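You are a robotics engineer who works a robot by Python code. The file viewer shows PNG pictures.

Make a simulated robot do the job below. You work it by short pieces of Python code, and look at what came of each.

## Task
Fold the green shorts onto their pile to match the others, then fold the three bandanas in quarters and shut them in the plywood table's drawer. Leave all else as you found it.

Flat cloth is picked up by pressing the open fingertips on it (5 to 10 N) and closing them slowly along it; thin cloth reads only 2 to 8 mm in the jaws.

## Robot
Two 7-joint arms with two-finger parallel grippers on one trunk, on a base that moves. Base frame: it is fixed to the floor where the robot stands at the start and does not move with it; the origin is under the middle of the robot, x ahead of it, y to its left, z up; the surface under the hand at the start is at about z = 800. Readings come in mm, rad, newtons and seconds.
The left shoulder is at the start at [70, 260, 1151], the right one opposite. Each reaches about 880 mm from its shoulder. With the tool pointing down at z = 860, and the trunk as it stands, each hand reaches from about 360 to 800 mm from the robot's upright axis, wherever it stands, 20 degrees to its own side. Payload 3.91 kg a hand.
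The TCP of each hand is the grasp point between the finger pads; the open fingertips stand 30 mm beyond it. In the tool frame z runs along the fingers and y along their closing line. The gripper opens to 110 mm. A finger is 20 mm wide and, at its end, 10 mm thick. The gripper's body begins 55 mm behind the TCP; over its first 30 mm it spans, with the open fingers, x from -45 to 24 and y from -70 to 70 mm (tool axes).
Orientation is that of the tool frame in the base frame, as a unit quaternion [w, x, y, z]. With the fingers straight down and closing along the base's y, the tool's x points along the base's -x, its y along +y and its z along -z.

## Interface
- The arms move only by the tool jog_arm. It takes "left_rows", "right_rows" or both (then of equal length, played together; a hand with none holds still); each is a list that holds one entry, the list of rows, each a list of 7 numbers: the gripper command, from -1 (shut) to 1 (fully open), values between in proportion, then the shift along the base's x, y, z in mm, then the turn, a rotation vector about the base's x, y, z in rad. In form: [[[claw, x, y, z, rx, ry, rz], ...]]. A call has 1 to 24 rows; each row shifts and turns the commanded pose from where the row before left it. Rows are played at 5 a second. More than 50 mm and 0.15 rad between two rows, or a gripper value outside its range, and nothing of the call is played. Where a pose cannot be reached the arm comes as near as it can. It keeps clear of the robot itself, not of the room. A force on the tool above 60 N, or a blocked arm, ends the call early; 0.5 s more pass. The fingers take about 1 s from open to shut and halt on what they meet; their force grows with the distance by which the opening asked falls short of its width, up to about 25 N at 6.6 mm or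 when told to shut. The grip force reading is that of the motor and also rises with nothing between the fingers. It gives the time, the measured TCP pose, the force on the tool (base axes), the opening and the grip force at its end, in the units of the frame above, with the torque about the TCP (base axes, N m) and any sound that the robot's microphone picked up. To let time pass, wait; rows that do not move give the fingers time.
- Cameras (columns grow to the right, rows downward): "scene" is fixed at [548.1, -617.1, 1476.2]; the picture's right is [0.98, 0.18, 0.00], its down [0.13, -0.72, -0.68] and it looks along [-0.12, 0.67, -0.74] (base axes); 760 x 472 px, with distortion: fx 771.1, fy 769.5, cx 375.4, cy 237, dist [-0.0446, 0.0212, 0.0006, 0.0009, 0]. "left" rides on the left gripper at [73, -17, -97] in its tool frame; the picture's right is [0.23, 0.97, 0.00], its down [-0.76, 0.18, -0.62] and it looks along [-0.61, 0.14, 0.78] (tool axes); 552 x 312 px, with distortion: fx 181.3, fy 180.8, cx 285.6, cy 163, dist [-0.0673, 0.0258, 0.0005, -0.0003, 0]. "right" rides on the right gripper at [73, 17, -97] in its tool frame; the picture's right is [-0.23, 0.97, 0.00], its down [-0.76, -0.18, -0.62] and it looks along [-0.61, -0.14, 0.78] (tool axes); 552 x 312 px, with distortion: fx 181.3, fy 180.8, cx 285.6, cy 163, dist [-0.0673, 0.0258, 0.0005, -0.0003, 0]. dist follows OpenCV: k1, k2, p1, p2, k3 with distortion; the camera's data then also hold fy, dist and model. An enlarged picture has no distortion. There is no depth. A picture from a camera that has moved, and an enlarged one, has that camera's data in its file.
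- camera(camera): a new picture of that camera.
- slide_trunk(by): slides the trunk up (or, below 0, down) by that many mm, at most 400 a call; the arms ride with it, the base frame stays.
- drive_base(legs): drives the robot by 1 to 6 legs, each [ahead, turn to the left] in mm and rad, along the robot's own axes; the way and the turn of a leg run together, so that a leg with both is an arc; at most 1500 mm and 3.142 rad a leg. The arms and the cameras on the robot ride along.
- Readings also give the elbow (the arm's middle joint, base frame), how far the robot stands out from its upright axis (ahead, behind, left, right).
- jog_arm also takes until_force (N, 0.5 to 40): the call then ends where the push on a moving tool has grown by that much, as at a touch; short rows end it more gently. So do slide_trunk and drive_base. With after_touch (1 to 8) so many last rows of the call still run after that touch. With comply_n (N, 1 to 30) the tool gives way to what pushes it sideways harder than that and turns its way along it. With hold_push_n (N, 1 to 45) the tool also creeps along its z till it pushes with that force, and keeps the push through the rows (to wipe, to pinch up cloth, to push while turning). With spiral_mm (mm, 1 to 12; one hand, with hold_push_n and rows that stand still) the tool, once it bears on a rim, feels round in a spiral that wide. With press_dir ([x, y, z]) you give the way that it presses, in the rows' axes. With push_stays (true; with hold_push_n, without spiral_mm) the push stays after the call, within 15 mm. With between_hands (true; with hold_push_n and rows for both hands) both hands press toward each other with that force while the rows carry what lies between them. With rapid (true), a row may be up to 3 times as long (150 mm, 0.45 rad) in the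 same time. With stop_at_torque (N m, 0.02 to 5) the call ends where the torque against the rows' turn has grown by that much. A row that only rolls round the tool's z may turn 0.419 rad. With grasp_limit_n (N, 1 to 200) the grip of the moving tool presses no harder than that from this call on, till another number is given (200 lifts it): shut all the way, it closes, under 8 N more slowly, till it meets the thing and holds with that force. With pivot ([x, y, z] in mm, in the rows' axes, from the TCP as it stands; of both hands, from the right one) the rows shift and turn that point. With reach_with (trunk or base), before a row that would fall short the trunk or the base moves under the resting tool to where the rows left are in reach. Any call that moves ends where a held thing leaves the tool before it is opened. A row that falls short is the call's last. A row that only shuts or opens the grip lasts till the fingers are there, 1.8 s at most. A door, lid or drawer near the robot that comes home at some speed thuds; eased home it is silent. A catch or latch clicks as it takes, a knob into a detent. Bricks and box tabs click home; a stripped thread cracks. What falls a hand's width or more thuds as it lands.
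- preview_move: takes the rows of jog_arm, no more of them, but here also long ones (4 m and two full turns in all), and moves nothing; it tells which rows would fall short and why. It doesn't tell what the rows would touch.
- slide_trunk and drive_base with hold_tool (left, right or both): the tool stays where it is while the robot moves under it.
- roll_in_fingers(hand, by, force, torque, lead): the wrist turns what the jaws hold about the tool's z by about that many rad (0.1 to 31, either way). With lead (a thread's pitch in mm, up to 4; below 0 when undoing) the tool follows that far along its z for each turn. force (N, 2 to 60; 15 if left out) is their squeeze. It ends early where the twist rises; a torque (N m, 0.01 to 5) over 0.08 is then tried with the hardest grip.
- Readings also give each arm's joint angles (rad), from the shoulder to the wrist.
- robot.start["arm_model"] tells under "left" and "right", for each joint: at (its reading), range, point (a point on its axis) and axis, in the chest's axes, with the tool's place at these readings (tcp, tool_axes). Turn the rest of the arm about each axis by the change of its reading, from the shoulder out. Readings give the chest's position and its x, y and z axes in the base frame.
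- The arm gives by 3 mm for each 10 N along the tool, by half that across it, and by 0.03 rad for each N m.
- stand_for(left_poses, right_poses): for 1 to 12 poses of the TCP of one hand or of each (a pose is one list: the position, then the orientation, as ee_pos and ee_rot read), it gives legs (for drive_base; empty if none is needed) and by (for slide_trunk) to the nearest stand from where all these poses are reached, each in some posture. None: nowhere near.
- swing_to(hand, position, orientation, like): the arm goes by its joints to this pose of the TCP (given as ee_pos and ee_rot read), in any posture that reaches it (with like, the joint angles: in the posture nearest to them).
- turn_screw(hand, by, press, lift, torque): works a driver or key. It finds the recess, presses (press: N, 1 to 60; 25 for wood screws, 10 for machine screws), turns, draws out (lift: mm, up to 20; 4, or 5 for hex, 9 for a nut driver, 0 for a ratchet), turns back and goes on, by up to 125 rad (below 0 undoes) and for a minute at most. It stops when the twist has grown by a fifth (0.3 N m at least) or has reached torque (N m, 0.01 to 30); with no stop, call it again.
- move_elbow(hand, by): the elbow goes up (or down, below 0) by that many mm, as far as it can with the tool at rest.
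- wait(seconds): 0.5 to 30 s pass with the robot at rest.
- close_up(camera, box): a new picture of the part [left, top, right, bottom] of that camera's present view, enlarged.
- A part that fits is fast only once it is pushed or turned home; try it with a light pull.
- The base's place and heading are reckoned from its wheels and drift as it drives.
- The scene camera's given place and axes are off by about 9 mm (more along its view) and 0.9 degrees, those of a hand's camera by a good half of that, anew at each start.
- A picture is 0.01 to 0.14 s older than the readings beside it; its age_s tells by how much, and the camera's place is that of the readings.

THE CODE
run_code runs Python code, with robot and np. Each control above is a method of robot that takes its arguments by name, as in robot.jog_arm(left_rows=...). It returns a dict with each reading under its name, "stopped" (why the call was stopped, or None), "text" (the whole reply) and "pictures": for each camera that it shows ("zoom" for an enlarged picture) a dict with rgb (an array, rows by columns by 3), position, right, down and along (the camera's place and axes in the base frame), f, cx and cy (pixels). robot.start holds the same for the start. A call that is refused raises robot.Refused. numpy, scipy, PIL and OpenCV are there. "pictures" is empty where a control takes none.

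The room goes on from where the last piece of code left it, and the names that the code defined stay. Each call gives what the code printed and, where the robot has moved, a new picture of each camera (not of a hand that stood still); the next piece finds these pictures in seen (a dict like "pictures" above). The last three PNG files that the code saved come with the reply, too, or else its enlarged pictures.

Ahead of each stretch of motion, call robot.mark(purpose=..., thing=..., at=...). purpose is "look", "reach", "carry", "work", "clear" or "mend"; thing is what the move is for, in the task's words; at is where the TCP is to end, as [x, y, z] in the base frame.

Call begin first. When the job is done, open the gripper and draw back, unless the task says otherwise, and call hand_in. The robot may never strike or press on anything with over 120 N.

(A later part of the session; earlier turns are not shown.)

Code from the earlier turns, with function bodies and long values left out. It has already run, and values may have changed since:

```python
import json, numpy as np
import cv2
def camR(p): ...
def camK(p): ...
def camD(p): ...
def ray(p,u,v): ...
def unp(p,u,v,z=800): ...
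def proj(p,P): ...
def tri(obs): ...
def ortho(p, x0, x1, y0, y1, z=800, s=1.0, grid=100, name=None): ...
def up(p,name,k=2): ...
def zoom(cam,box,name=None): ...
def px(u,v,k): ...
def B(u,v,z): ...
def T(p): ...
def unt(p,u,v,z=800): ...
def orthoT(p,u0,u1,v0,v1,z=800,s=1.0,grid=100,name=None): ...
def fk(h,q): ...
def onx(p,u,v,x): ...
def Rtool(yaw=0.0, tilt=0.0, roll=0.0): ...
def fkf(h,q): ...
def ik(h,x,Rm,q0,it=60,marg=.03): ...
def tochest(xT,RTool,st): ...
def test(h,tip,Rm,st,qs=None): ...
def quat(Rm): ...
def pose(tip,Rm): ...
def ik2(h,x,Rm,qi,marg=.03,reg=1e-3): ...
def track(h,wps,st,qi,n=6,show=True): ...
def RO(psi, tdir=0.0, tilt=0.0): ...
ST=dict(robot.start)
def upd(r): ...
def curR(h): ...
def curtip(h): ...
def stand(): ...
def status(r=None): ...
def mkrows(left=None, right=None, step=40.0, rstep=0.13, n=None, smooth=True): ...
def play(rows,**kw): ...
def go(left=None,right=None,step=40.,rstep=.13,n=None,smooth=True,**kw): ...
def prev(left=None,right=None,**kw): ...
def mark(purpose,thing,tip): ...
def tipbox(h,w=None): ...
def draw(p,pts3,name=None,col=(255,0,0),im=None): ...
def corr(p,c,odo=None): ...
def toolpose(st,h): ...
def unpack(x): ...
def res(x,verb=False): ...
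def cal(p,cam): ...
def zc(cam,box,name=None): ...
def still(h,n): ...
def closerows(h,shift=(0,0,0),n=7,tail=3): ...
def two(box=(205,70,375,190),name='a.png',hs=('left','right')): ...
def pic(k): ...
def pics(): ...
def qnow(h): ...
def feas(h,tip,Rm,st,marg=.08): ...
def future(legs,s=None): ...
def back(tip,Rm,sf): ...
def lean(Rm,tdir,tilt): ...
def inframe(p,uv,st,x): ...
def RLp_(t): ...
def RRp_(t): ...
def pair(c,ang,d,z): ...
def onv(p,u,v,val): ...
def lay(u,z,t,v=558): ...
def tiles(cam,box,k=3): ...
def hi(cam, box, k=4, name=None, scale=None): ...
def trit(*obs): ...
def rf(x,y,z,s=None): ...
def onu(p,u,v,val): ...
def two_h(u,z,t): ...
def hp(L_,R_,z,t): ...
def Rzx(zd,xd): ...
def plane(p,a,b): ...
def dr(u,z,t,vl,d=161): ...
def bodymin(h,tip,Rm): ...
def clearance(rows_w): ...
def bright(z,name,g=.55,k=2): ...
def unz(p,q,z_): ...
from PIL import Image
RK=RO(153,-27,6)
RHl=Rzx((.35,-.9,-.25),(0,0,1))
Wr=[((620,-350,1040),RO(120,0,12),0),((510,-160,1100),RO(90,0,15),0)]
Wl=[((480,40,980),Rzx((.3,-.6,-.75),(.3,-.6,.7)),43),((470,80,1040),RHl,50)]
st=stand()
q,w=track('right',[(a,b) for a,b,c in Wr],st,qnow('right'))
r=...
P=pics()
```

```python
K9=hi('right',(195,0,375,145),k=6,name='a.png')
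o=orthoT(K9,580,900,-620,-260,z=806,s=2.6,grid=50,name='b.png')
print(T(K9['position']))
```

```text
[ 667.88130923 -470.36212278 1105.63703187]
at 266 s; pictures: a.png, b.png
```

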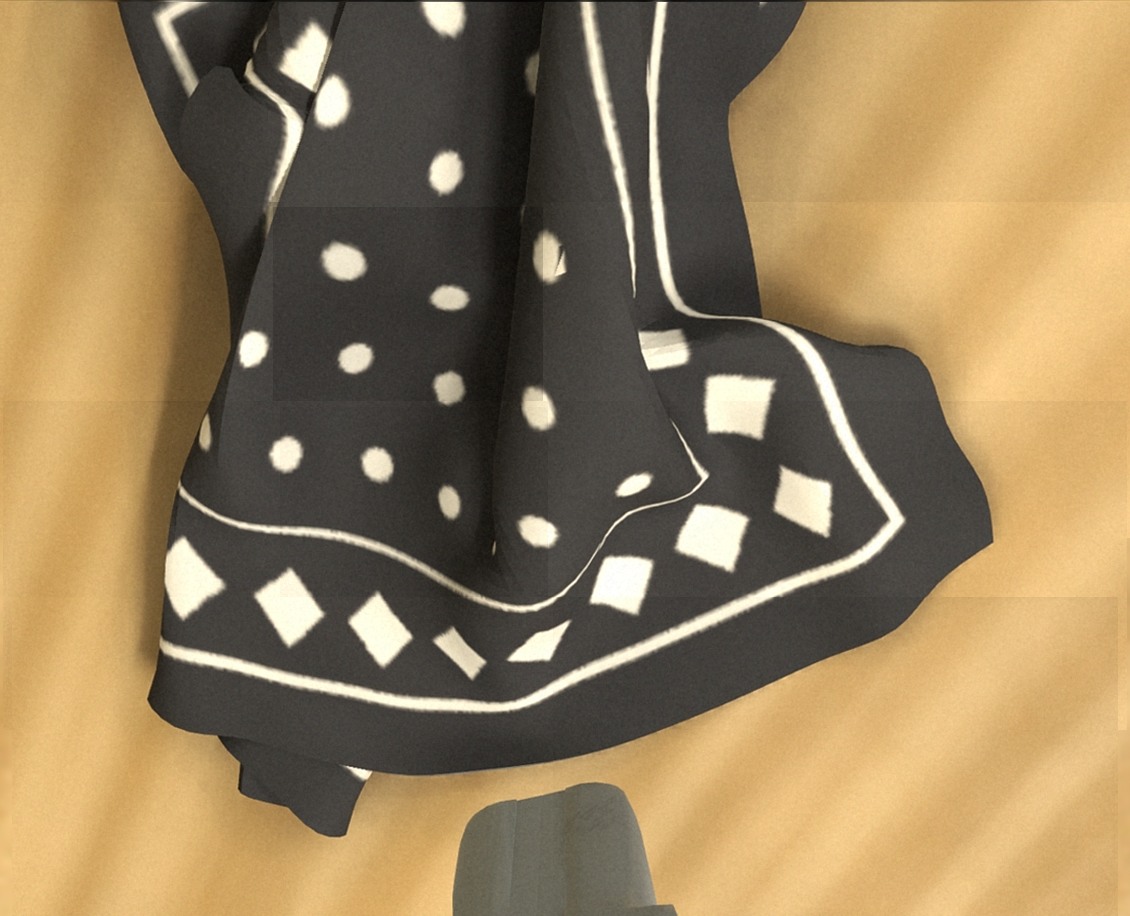

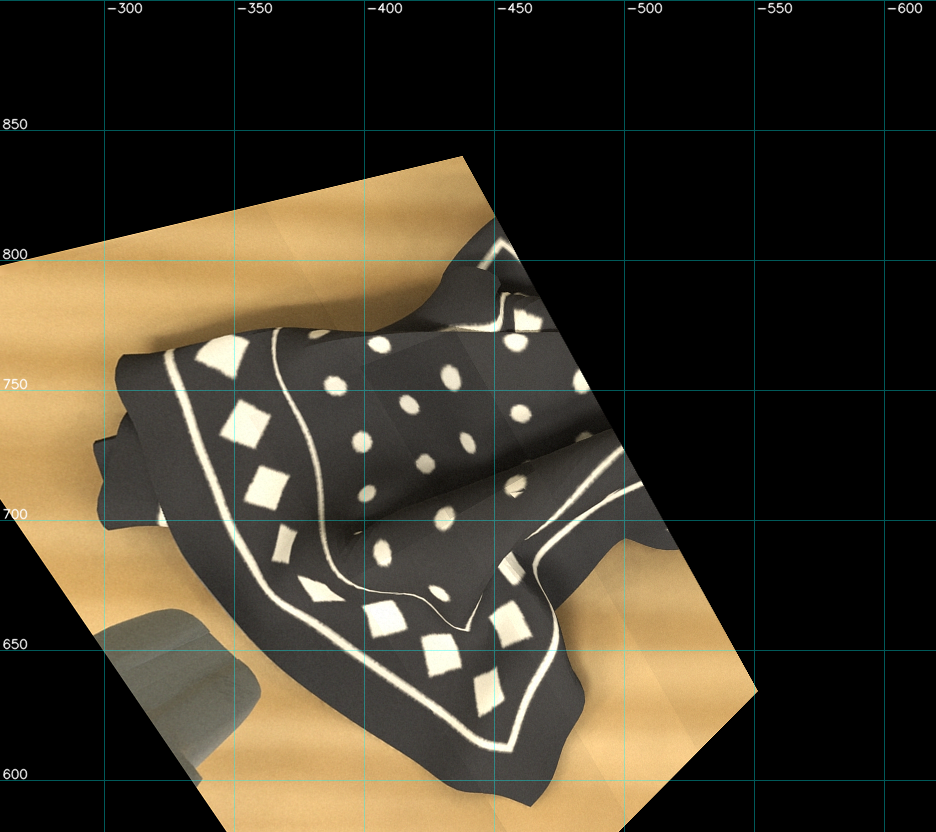

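```python
RK=RO(200,20,3)
W=[((640,-440,905),RO(175,10,6),45),((632,-449,852),RK,58)]
prev(right=W)
mark('mend','black bandana corner',(632,-449,802))
r=go(right=W,step=30)
status(r)
K10=hi('right',(170,20,400,200),k=4,name='a.png')
```

```text
9 rows: every row is in reach
left tip [481.2   7.7 942.4] dir [ 0.27 -0.42 -0.87] cam side [ 0.5  -0.71  0.5 ] w 43.0 gf 0.0 F [ 0.1 -0.2 -0.8] q [ 1.96  0.78 -1.77  2.31 -0.99 -0.03 -0.95]
right tip [ 631.6 -448.6  852.2] dir [ 0.05  0.02 -1.  ] cam side [0.94 0.34 0.05] w 57.8 gf 0.0 F [-0.1  0.2  0. ] q [ 1.9   0.48 -2.19  1.36 -1.12  0.36 -1.06]
stand [ 8.100e+00 -1.372e+02 -8.000e-01  1.120e+03] t 268.2
  > right joints allow a turn about the tool's z of: [4.189, -2.094]
at 268 s; pictures: scene, right, a.png
```

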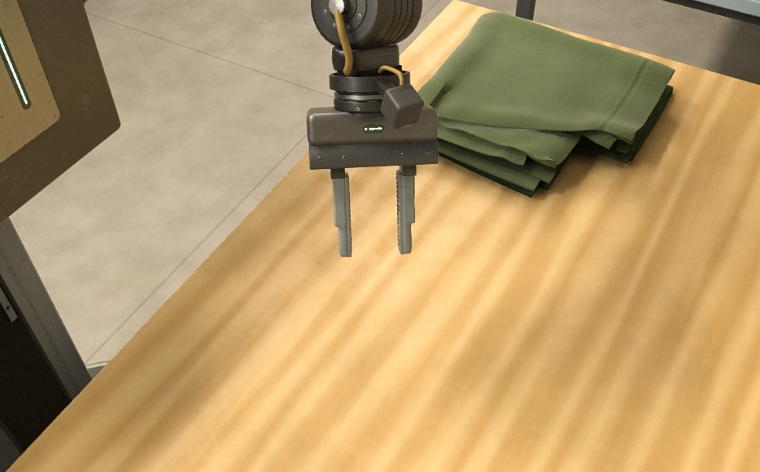

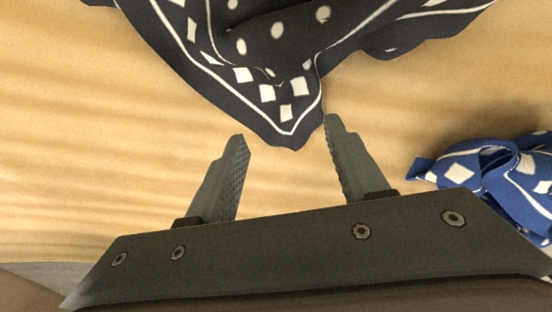

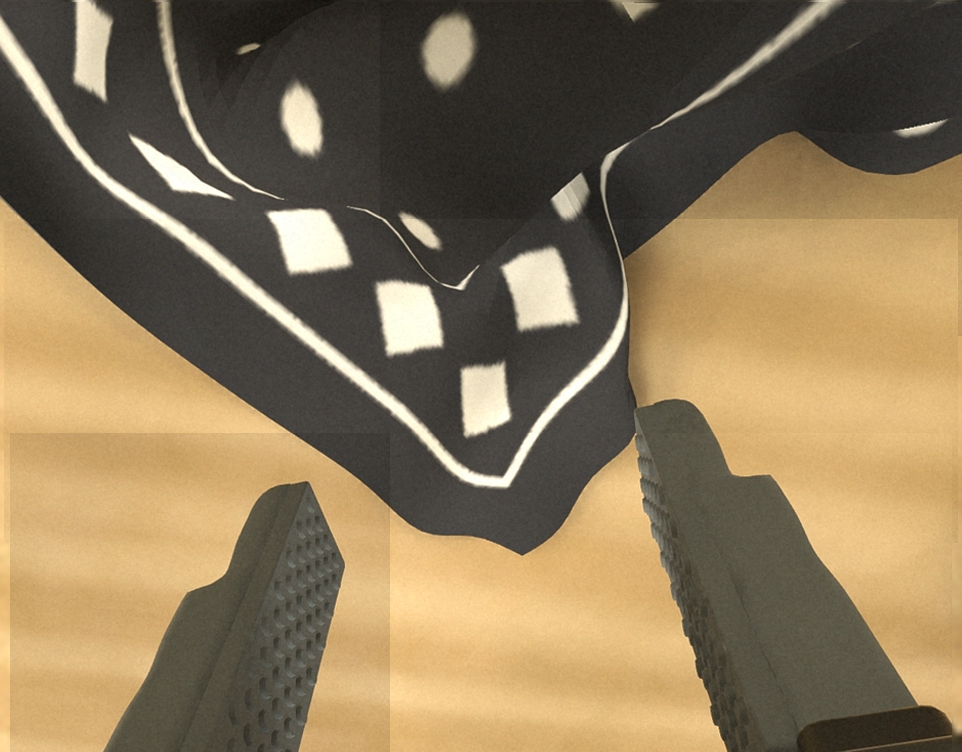

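```python
for n,a,b in [('tip',(992,541),(523,554)),('line',(903,520),(508,486)),('d1',(803,501),(486,399)),('d2L',(712,537),(409,317)),('d2R',(739,406),(540,289)),('d3L',(621,584),(309,241)),('inner',(707,476),(462,289)),('dot',(633,485),(420,231)),('dot2',(537,531),(302,120)),('dot3',(538,409),(447,51))]:
    print(n,trit((K9,*a),(K10,*b)))
o=orthoT(K10,560,720,-540,-360,z=804,s=5,grid=20,name='b.png')
```

```text
tip (array([ 588.4, -463.9,  800.3]), array([0., 0.]))
line (array([ 610.8, -456.6,  804.8]), array([0., 0.]))
d1 (array([ 634.8, -448.1,  811. ]), array([0.1, 0.1]))
d2L (array([ 648.3, -429. ,  802.9]), array([0.2, 0.2]))
d2R (array([ 659.4, -456.5,  811. ]), array([0., 0.]))
d3L (array([ 662.2, -408.2,  807.7]), array([0.2, 0.2]))
inner (array([ 657.5, -440.5,  811. ]), array([0., 0.]))
dot (array([ 671.4, -433. ,  836.1]), array([0., 0.]))
dot2 (array([ 685. , -414.5,  840.4]), array([0.2, 0.2]))
dot3 (array([ 695.9, -436.2,  847. ]), array([0.2, 0.2]))
at 268 s; pictures: b.png
```

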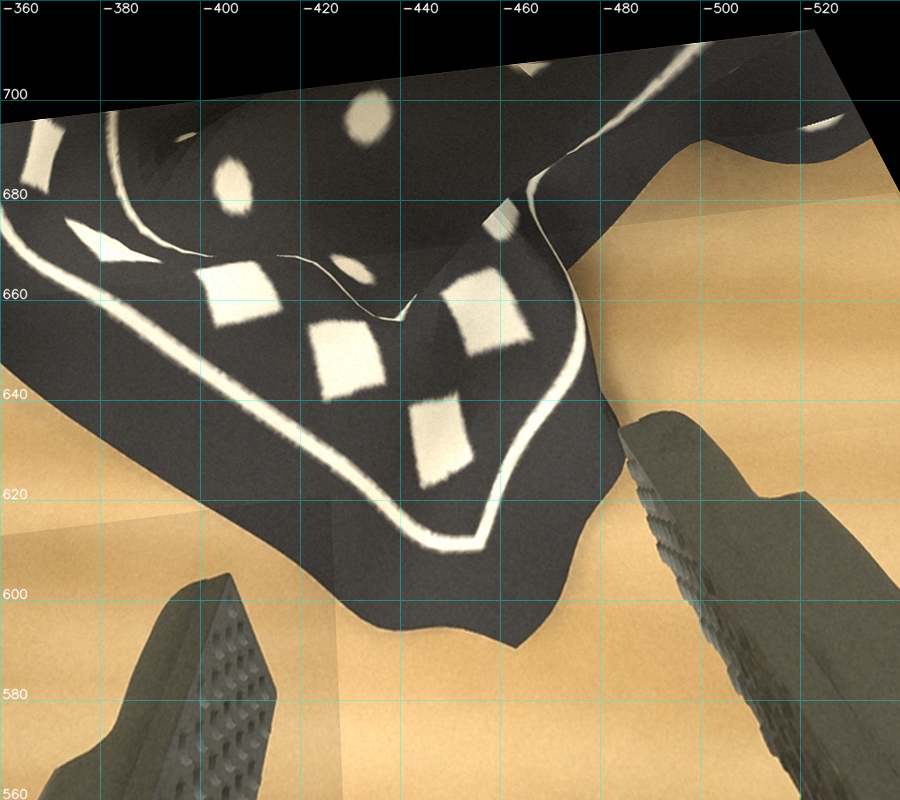

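```python
tp=(630,-446,802.5)
r=go(right=[(tp,RK,58)],step=15)
r=play({'right':still('right',4)},hold_push_n=8,push_stays=True)
status(r)
K11=hi('right',(200,60,380,190),k=5,name='a.png')
```

```text
left tip [480.5   8.1 942.4] dir [ 0.27 -0.42 -0.87] cam side [ 0.5  -0.71  0.5 ] w 43.0 gf 0.1 F [-0.1 -0.3 -0.8] q [ 1.95  0.78 -1.77  2.31 -0.99 -0.03 -0.95]
right tip [ 629.7 -445.8  801.3] dir [ 0.05  0.02 -1.  ] cam side [0.94 0.34 0.06] w 57.5 gf 0.1 F [-0.7 -0.6  8.6] q [ 1.8   0.48 -2.19  1.35 -1.06  0.28 -1.04]
stand [ 8.100e+00 -1.372e+02 -8.000e-01  1.120e+03] t 270.6
  > right joints allow a turn about the tool's z of: [4.189, -2.094]
at 271 s; pictures: scene, right, a.png
```

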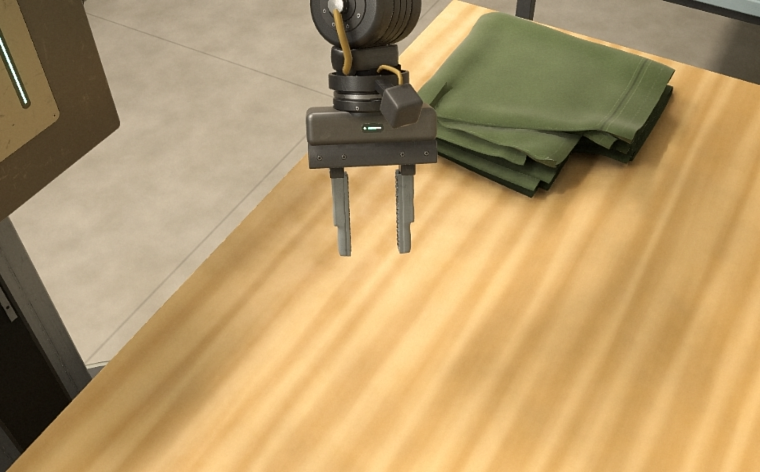

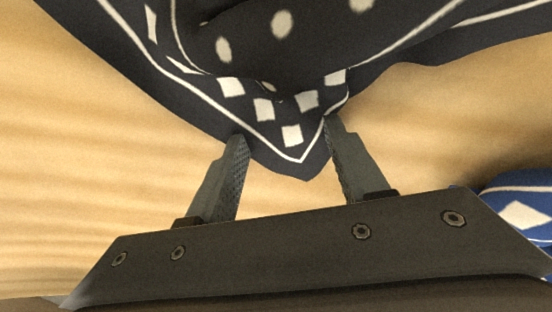

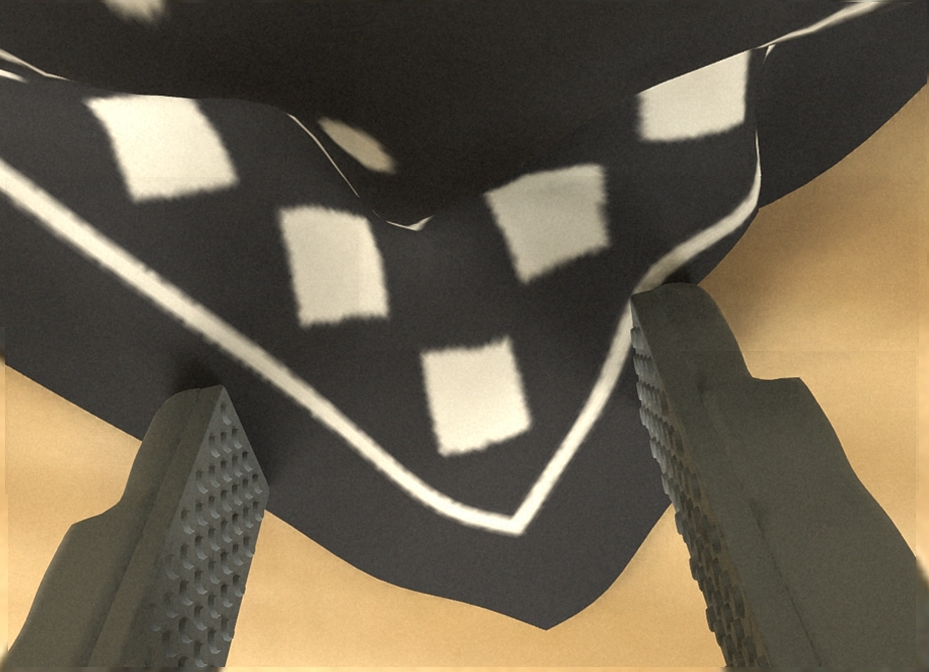

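```python
rows=[[float(w/55-1),0,0,0,0,0,0] for w in np.linspace(58,16,9)[1:]]
r=play({'right':rows},hold_push_n=8,push_stays=True)
status(r)
K12=hi('right',(210,70,360,190),k=6,name='a.png')
```

```text
left tip [480.6   8.1 942.6] dir [ 0.27 -0.42 -0.87] cam side [ 0.5  -0.71  0.5 ] w 43.0 gf 0.1 F [-0.1 -0.3 -0.7] q [ 1.96  0.78 -1.77  2.31 -0.99 -0.03 -0.95]
right tip [ 630.1 -445.1  801.4] dir [ 0.05  0.01 -1.  ] cam side [0.94 0.34 0.06] w 14.1 gf 0.6 F [ 0.7 -0.1  7.9] q [ 1.8   0.48 -2.19  1.35 -1.06  0.28 -1.04]
stand [ 8.1000e+00 -1.3720e+02 -8.0000e-01  1.1199e+03] t 274.0
  > right joints allow a turn about the tool's z of: [4.189, -2.094]
at 274 s; pictures: scene, right, a.png
```

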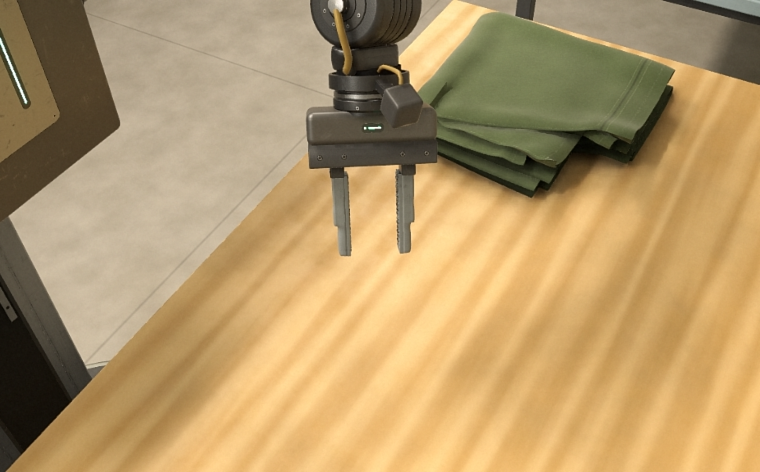

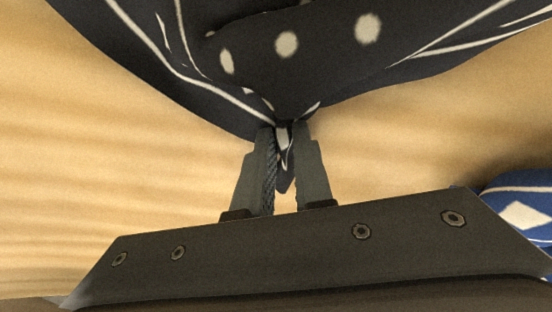

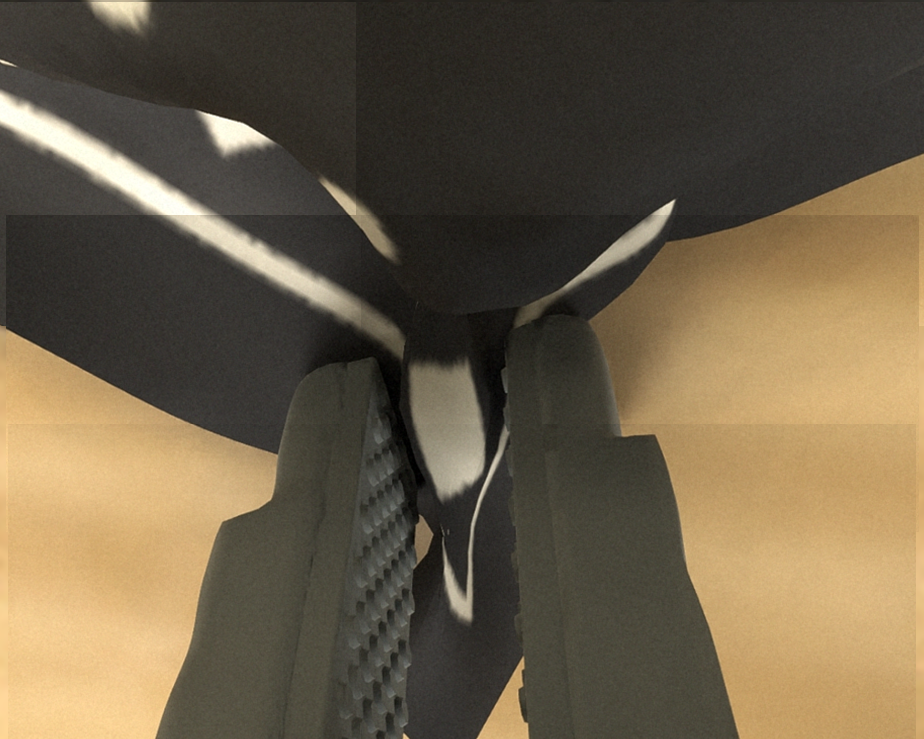

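```python
r=play({'right':[[-1,0,0,0,0,0,0]]*4},hold_push_n=8,push_stays=True)
status(r)
Wr=[((634,-442,850),RK,0),((625,-400,1000),RO(215,0,8),0),((510,-160,1100),RO(240,0,15),0)]
Wl=[((480,20,955),Rzx((.28,-.48,-.83),(.45,-.7,.55)),43),((480,40,985),Rzx((.3,-.62,-.72),(.3,-.6,.7)),45),((470,80,1040),RHl,50)]
prev(left=Wl,right=Wr)
q,w=track('right',[(a,b) for a,b,c in Wr]+[((440,-285,1000),RO(270,0,15))],stand(),qnow('right'))
```

```text
left tip [480.6   8.1 942.5] dir [ 0.27 -0.42 -0.87] cam side [ 0.5  -0.71  0.5 ] w 43.0 gf 0.1 F [-0.1 -0.3 -0.8] q [ 1.96  0.78 -1.77  2.31 -0.99 -0.03 -0.95]
right tip [ 630.5 -445.5  801.5] dir [ 0.06  0.02 -1.  ] cam side [0.94 0.34 0.06] w 2.3 gf 24.7 F [ 0.8 -0.2  8.1] q [ 1.8   0.48 -2.19  1.35 -1.06  0.28 -1.04]
stand [ 8.1000e+00 -1.3720e+02 -8.0000e-01  1.1199e+03] t 275.6
  > right joints allow a turn about the tool's z of: [4.189, -2.094]
14 rows: every row is in reach
right [ 634 -442  850] err 0 worst 0 [ 1.89  0.46 -2.18  1.33 -1.13  0.36 -1.06] elbow [ 408. -406.   92.]
right [ 625 -400 1000] err 0 worst 0 [ 2.17  0.41 -2.14  1.44 -1.25  0.47 -1.21] elbow [ 374. -386.  189.]
right [ 510 -160 1100] err 0 worst 0 [ 2.4   0.04 -1.83  1.66 -1.28  0.54 -1.  ] elbow [ 333. -245.  274.]
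right [ 440 -285 1000] err 0 worst 0 [ 2.31  0.37 -1.87  2.31 -1.18  0.26 -1.24] elbow [ 343. -370.  240.]
at 276 s; pictures: scene, right
```

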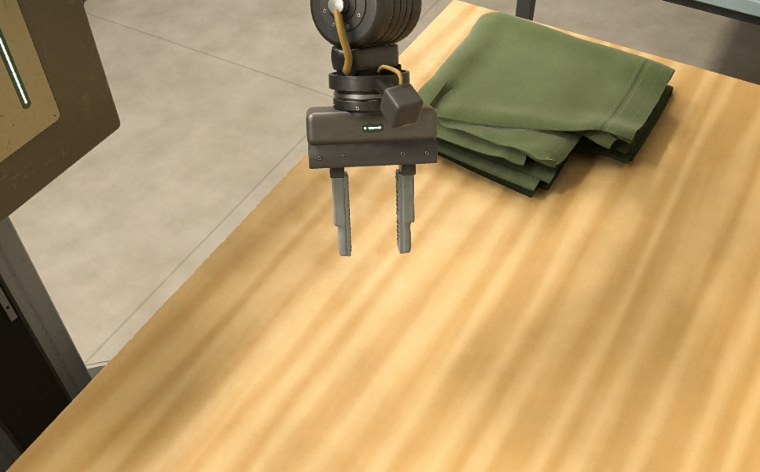

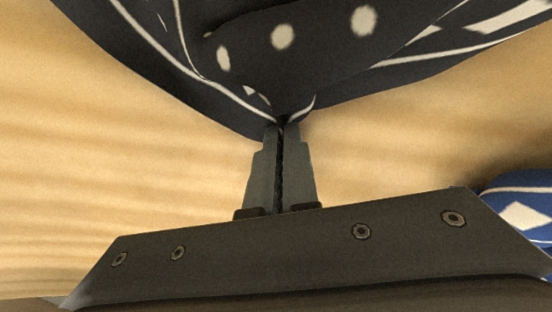

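```python
mark('carry','black bandana',(510,-160,1380))
r=go(left=Wl,right=Wr,step=24)
status(r)
if ST['right_width']>1.2 and not r['stopped']:
    r=upd(robot.slide_trunk(by=280,hold_tool='left')); status(r)
P=pics()
Image.fromarray(P['scene']['rgb']).resize((1520,944),Image.LANCZOS).save('s.png')
Image.fromarray(P['left']['rgb']).resize((1104,624),Image.LANCZOS).save('l.png')
```

```text
left tip [ 470.2   79.  1039.8] dir [ 0.35 -0.9  -0.25] cam side [ 0.08 -0.23  0.97] w 48.9 gf 0.0 F [ 0.1  0.1 -1.6] q [ 1.65  1.44 -1.68  2.29 -0.24  0.32 -1.67]
right tip [ 509.5 -159.5 1095.8] dir [ 0.25 -0.   -0.97] cam side [0.48 0.87 0.12] w 2.3 gf 24.6 F [ 0.2  0.1 -0.3] q [ 2.42  0.03 -1.87  1.68 -1.22  0.56 -0.97]
stand [ 8.100e+00 -1.372e+02 -8.000e-01  1.119e+03] t 281.1
  > left joints allow a turn about the tool's z of: [1.222, -4.538]
  > right joints allow a turn about the tool's z of: [4.014, -2.269]
left tip [ 470.3   79.4 1039. ] dir [ 0.35 -0.9  -0.25] cam side [ 0.09 -0.23  0.97] w 48.9 gf 0.1 F [-0.2 -0.1 -1.9] q [ 1.07  1.14 -2.02  1.87  0.33  0.41 -2.19]
right tip [ 509.9 -159.3 1375.5] dir [ 0.25 -0.   -0.97] cam side [0.48 0.87 0.12] w 2.3 gf 25.6 F [ 0.1  0.1 -0.4] q [ 2.42  0.03 -1.88  1.68 -1.22  0.56 -0.97]
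stand [ 8.1000e+00 -1.3720e+02 -8.0000e-01  1.3986e+03] t 285.8
at 287 s; pictures: scene, right, left, s.png, l.png
```

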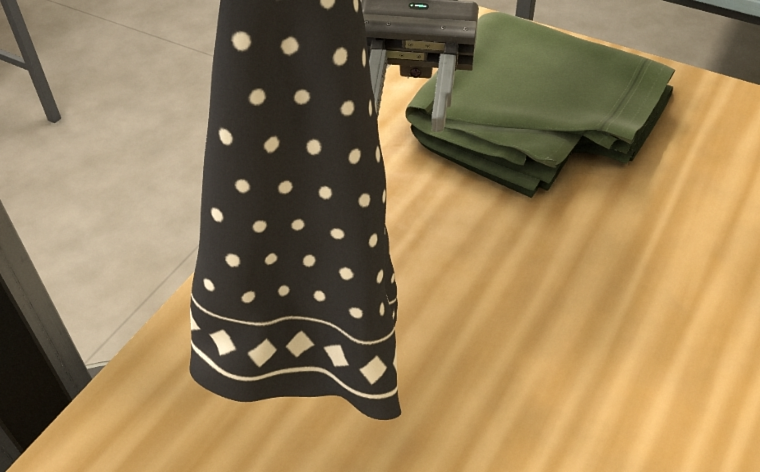

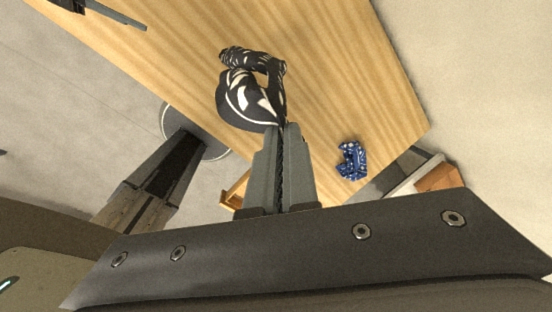

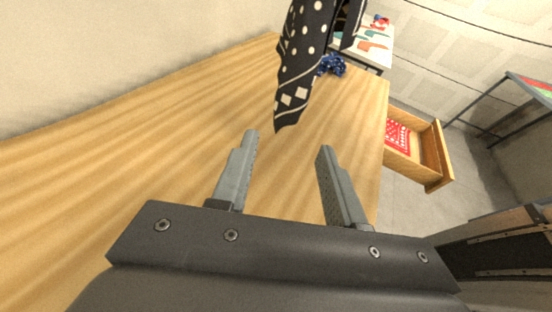

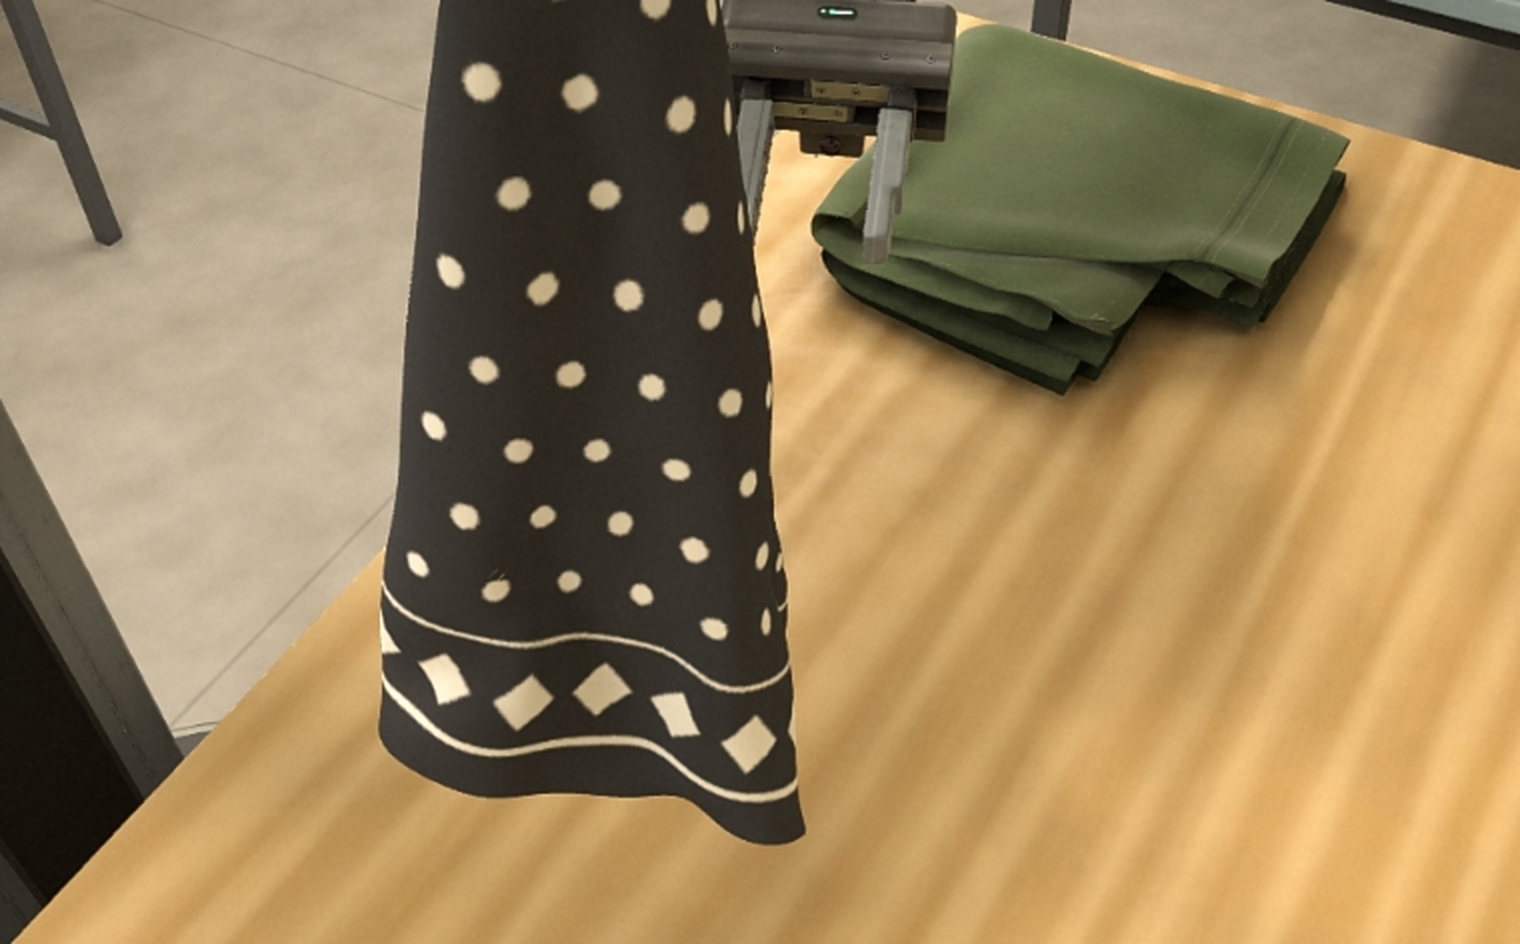

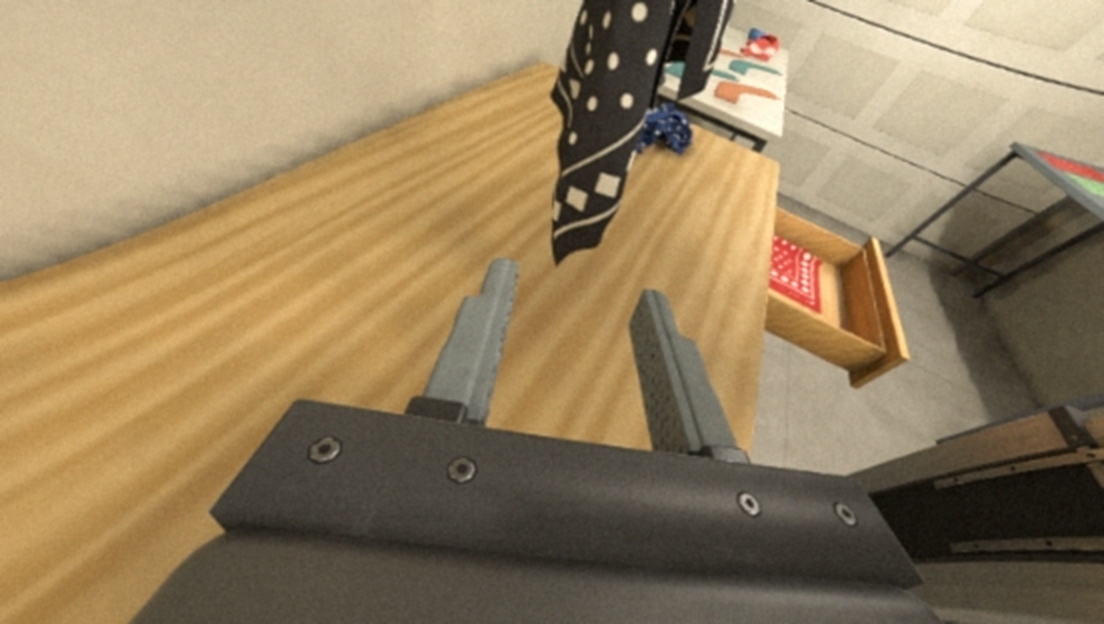

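```python
L1=hi('left',(255,0,395,140),k=6); bright(L1,'a.png',.7,1.3)
R1=hi('right',(200,30,320,140),k=6); bright(R1,'b.png',.7,1.4)
print(T(L1['position']),T(R1['position']))
```

```text
[ 453.00800742  178.93963555 1145.00876542] [ 526.65872871 -109.28416005 1498.85335373]
at 287 s; pictures: a.png, b.png
```

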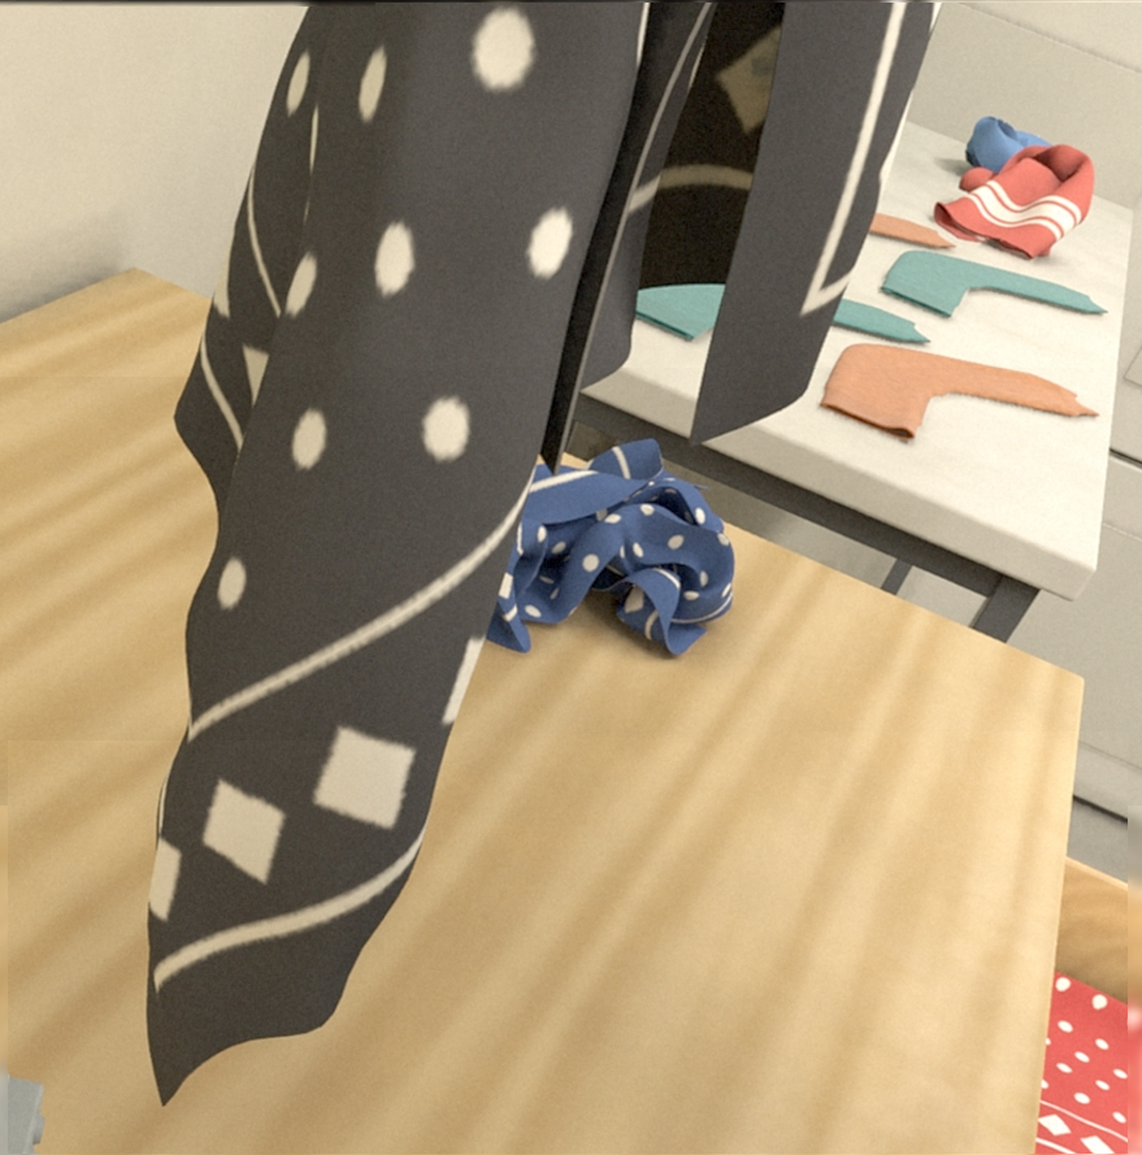

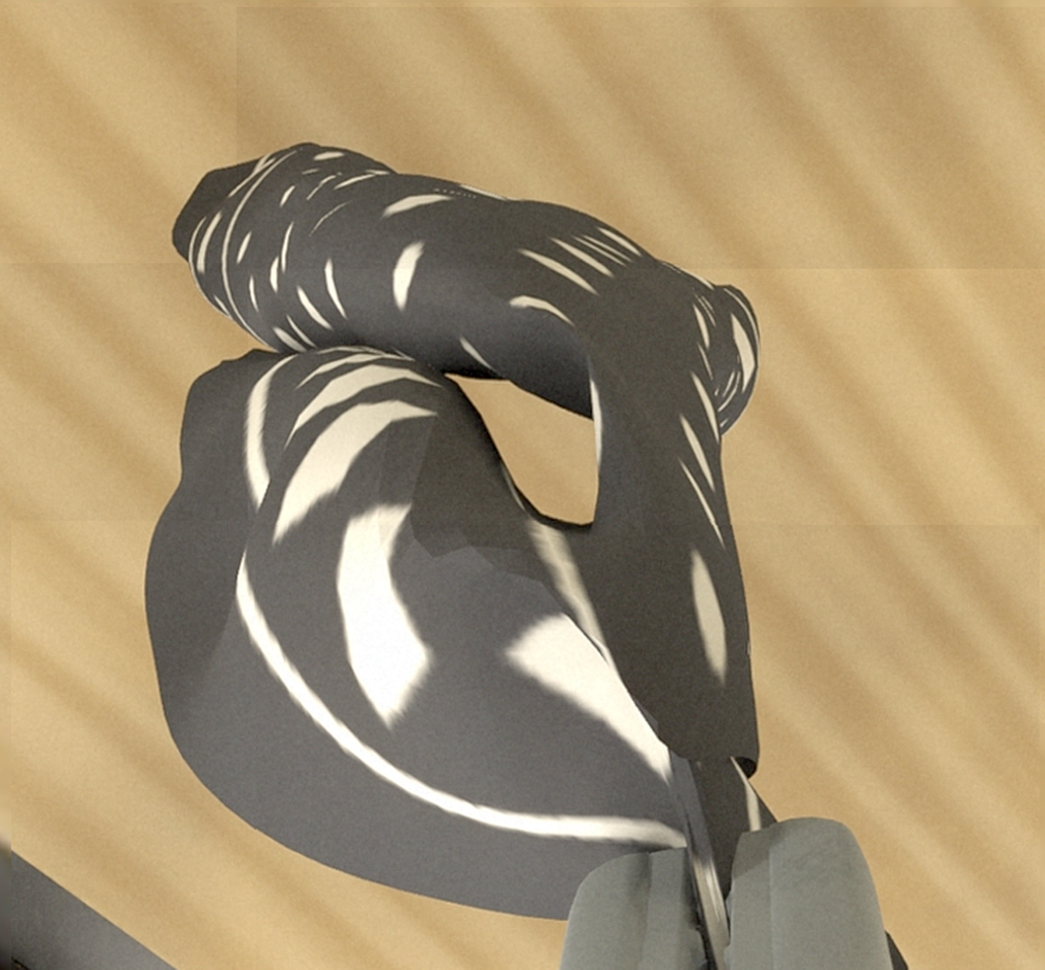

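```python
def ray(p,u,v):
    a=T(p['position']); b=unt(p,u,v,a[2]-100); d=b-a
    d=d/np.linalg.norm(d)
    if d@T(p['along'])<0: d=-d
    return a,d
pin=curtip('right')
for n,q in [('A',(692,442)),('Aline',(805,313)),('B',(555,470)),('low',(165,1105))]:
    a,d=ray(L1,q[0]/1.3,q[1]/1.3)
    print(n,[( (a+d*t).round(0).tolist(),round(np.linalg.norm(a+d*t-pin))) for t in (300,330,360,390,420)])
o=orthoT(R1,420,620,-260,-60,z=1015,s=4,grid=20,name='a.png')
S1=P['scene']
for q in [(380,740),(805,835),(490,797),(690,797)]:
    print(q,[unt(S1,q[0]/2,q[1]/2,z).round(0) for z in (960,1000)])
```

```text
Traceback (most recent call last):
  File "code8", line 8, in unt
    def unt(p,u,v,z=800): return T(unp(p,u,v,z))
                                   ~~~^^^^^^^^^
  File "code2", line 13, in unp
    d=ray(p,u,v); o=np.array(p['position'],float); return o+d*(z-o[2])/d[2]
  File "code138", line 2, in ray
    a=T(p['position']); b=unt(p,u,v,a[2]-100); d=b-a
                          ~~~^^^^^^^^^^^^^^^^
  File "code8", line 8, in unt
    def unt(p,u,v,z=800): return T(unp(p,u,v,z))
                                   ~~~^^^^^^^^^
RecursionError: maximum recursion depth exceeded
at 287 s; pictures: none, as the robot has not moved
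```

```python
def ray(p,u,v):
    c=cv2.undistortPoints(np.array([[[u,v]]],float),camK(p),camD(p))[0,0]
    d=np.array([c[0],c[1],1.])@camR(p); return d/np.linalg.norm(d)
print(trit((K9,992,541),(K10,523,554)))
def rayT(p,u,v): return T(p['position']),T(ray(p,u,v))
pin=curtip('right')
for n,q in [('A',(692,442)),('Aline',(805,313)),('B',(555,470)),('low',(165,1105))]:
    a,d=rayT(L1,q[0]/1.3,q[1]/1.3)
    print(n,[( (a+d*t).round(0).tolist(),round(np.linalg.norm(a+d*t-pin))) for t in (300,330,360,390,420)])
o=orthoT(R1,420,620,-260,-60,z=1015,s=4,grid=20,name='a.png')
S1=P['scene']
for q in [(380,740),(805,835),(490,797),(690,797)]:
    print(q,[unt(S1,q[0]/2,q[1]/2,z).round(0) for z in (960,1000)])
```

```text
(array([ 588.4, -463.9,  800.3]), array([0., 0.]))
A [([478.0, -109.0, 1063.0], 318), ([481.0, -137.0, 1055.0], 323), ([483.0, -166.0, 1047.0], 330), ([486.0, -195.0, 1038.0], 340), ([488.0, -224.0, 1030.0], 352)]
Aline [([470.0, -114.0, 1084.0], 298), ([472.0, -144.0, 1078.0], 300), ([473.0, -173.0, 1072.0], 306), ([475.0, -202.0, 1066.0], 315), ([477.0, -232.0, 1060.0], 326)]
B [([498.0, -103.0, 1053.0], 328), ([503.0, -131.0, 1043.0], 333), ([507.0, -159.0, 1034.0], 341), ([512.0, -187.0, 1025.0], 352), ([516.0, -216.0, 1016.0], 364)]
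low [([518.0, -30.0, 940.0], 454), ([524.0, -51.0, 920.0], 469), ([531.0, -72.0, 899.0], 485), ([537.0, -93.0, 879.0], 502), ([544.0, -114.0, 858.0], 520)]
(380, 740) [array([ 431., -185.,  960.]), array([ 453., -201., 1000.])]
(805, 835) [array([ 594., -137.,  960.]), array([ 604., -157., 1000.])]
(490, 797) [array([ 483., -183.,  960.]), array([ 502., -200., 1000.])]
(690, 797) [array([ 549., -145.,  960.]), array([ 562., -165., 1000.])]
at 287 s; pictures: a.png
```

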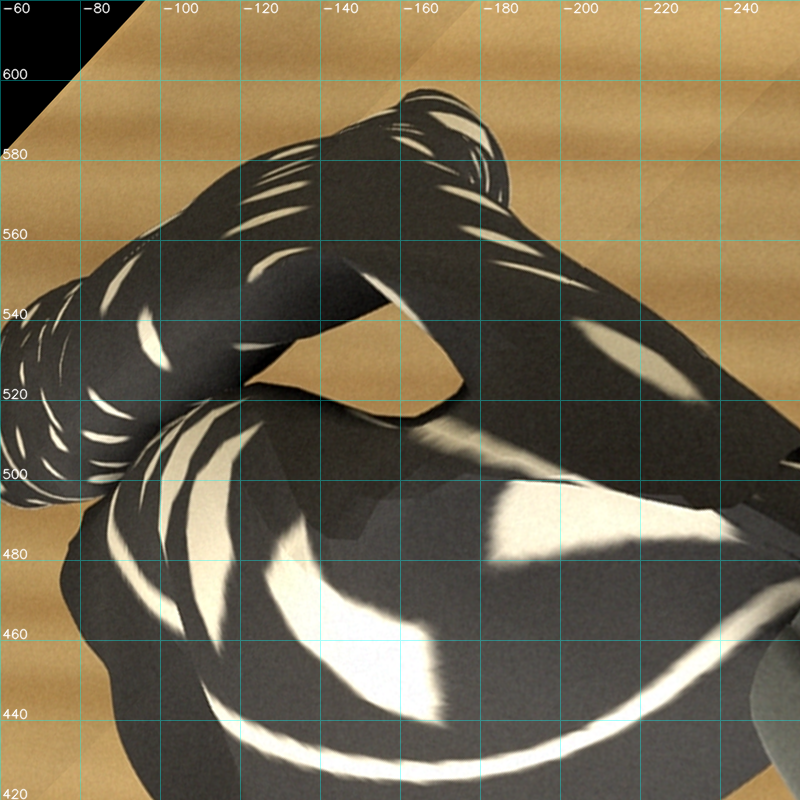

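```python
RA=Rzx((.47,-.88,0),(0,0,1))
W=[((437,-25,1045),RA,30)]
prev(left=W)
mark('reach','black bandana second corner',(507,-170,1045))
r=go(left=W,step=25); status(r)
L2=hi('left',(215,0,385,150),k=6); bright(L2,'a.png',.65,1.2)
```

```text
3 rows: every row is in reach
left tip [ 437.6  -25.5 1046.1] dir [ 0.47 -0.88 -0.  ] cam side [ 0.01 -0.    1.  ] w 30.4 gf 0.0 F [-0.4 -0.1 -1.9] q [ 0.78  0.92 -1.96  1.96  0.68  0.22 -2.36]
right tip [ 509.4 -159.8 1375.6] dir [ 0.25 -0.   -0.97] cam side [0.48 0.87 0.12] w 2.3 gf 24.4 F [ 0.   0.2 -0.3] q [ 2.43  0.03 -1.87  1.68 -1.22  0.56 -0.97]
stand [ 8.1000e+00 -1.3720e+02 -8.0000e-01  1.3988e+03] t 288.4
  > left joints allow a turn about the tool's z of: [0.698, -5.411]
at 288 s; pictures: scene, left, a.png
```

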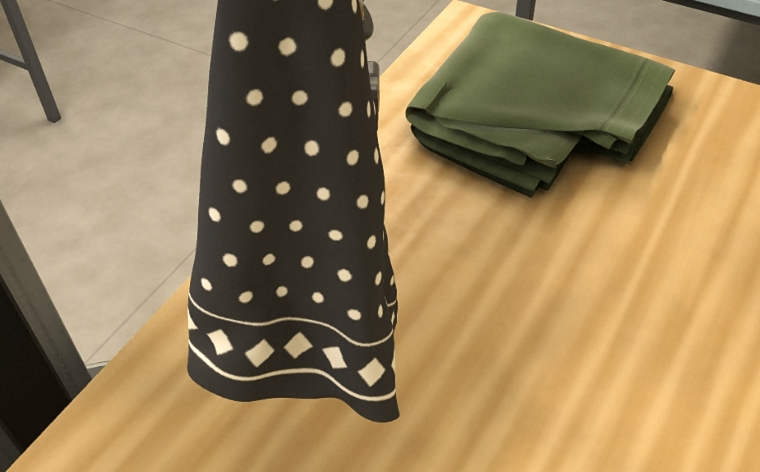

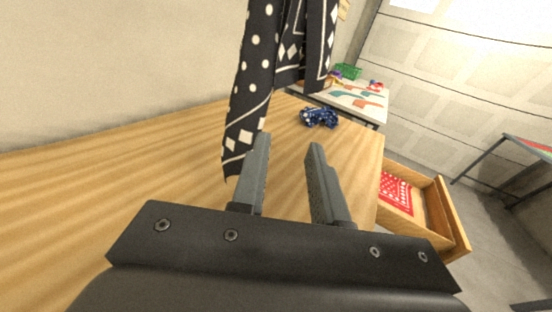

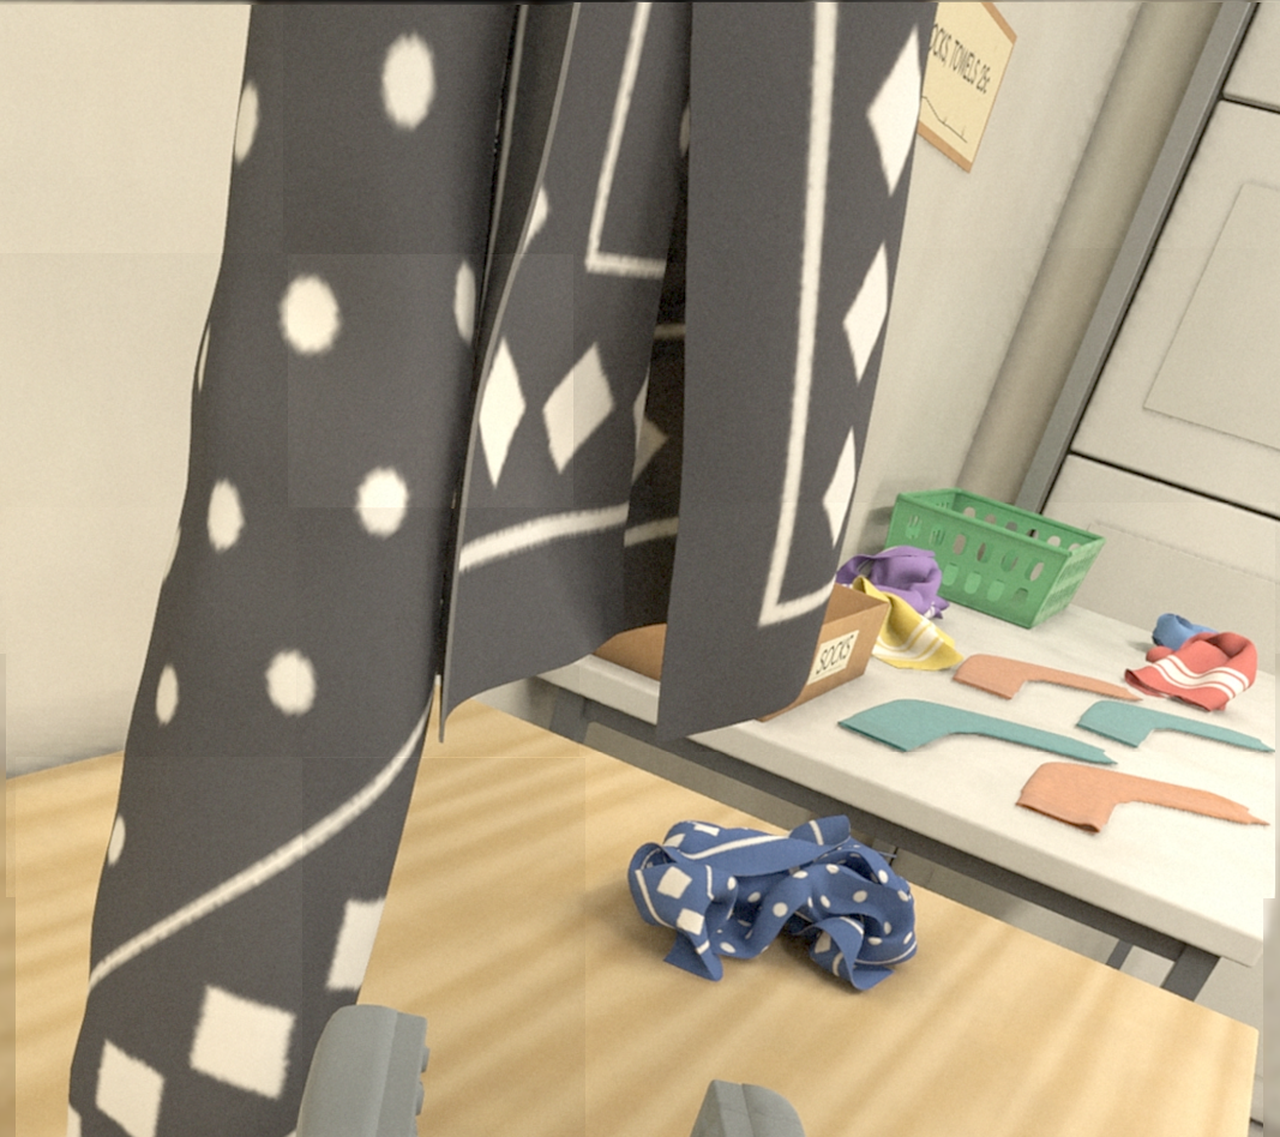

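```python
def t12(a,b): return trit((L1,a[0]/1.3,a[1]/1.3),(L2,b[0]/1.2,b[1]/1.2))
for n,a,b in [('A',(692,442),(658,742)),('Aline',(805,313),(762,624)),('B',(555,470),(442,741)),('dot1',(549,243),(382,502)),('dot2',(446,429),(291,682)),('dot0',(503,48),(310,314)),('dia',(364,777),(242,1042)),('Bhem',(630,360),(620,632))]:
    print(n,t12(a,b))
print(T(L2['position']))
```

```text
A (array([ 482.3, -156.3, 1049.7]), array([0.3, 0.3]))
Aline (array([ 472.9, -167.2, 1073.5]), array([0.4, 0.4]))
B (array([ 497.2,  -96.8, 1054.7]), array([0.2, 0.2]))
dot1 (array([ 508.3,  -86.3, 1086.3]), array([0.5, 0.5]))
dot2 (array([ 513.2,  -76.7, 1060.8]), array([0.5, 0.5]))
dot0 (array([ 523.3,  -85.3, 1105. ]), array([0.5, 0.5]))
dia (array([ 506.4,  -65.6, 1005.8]), array([0.4, 0.4]))
Bhem (array([ 501.1, -167.5, 1059.2]), array([4.1, 4.1]))
[ 398.02700774   91.82210633 1123.85464801]
at 288 s; pictures: none, as the robot has not moved
```

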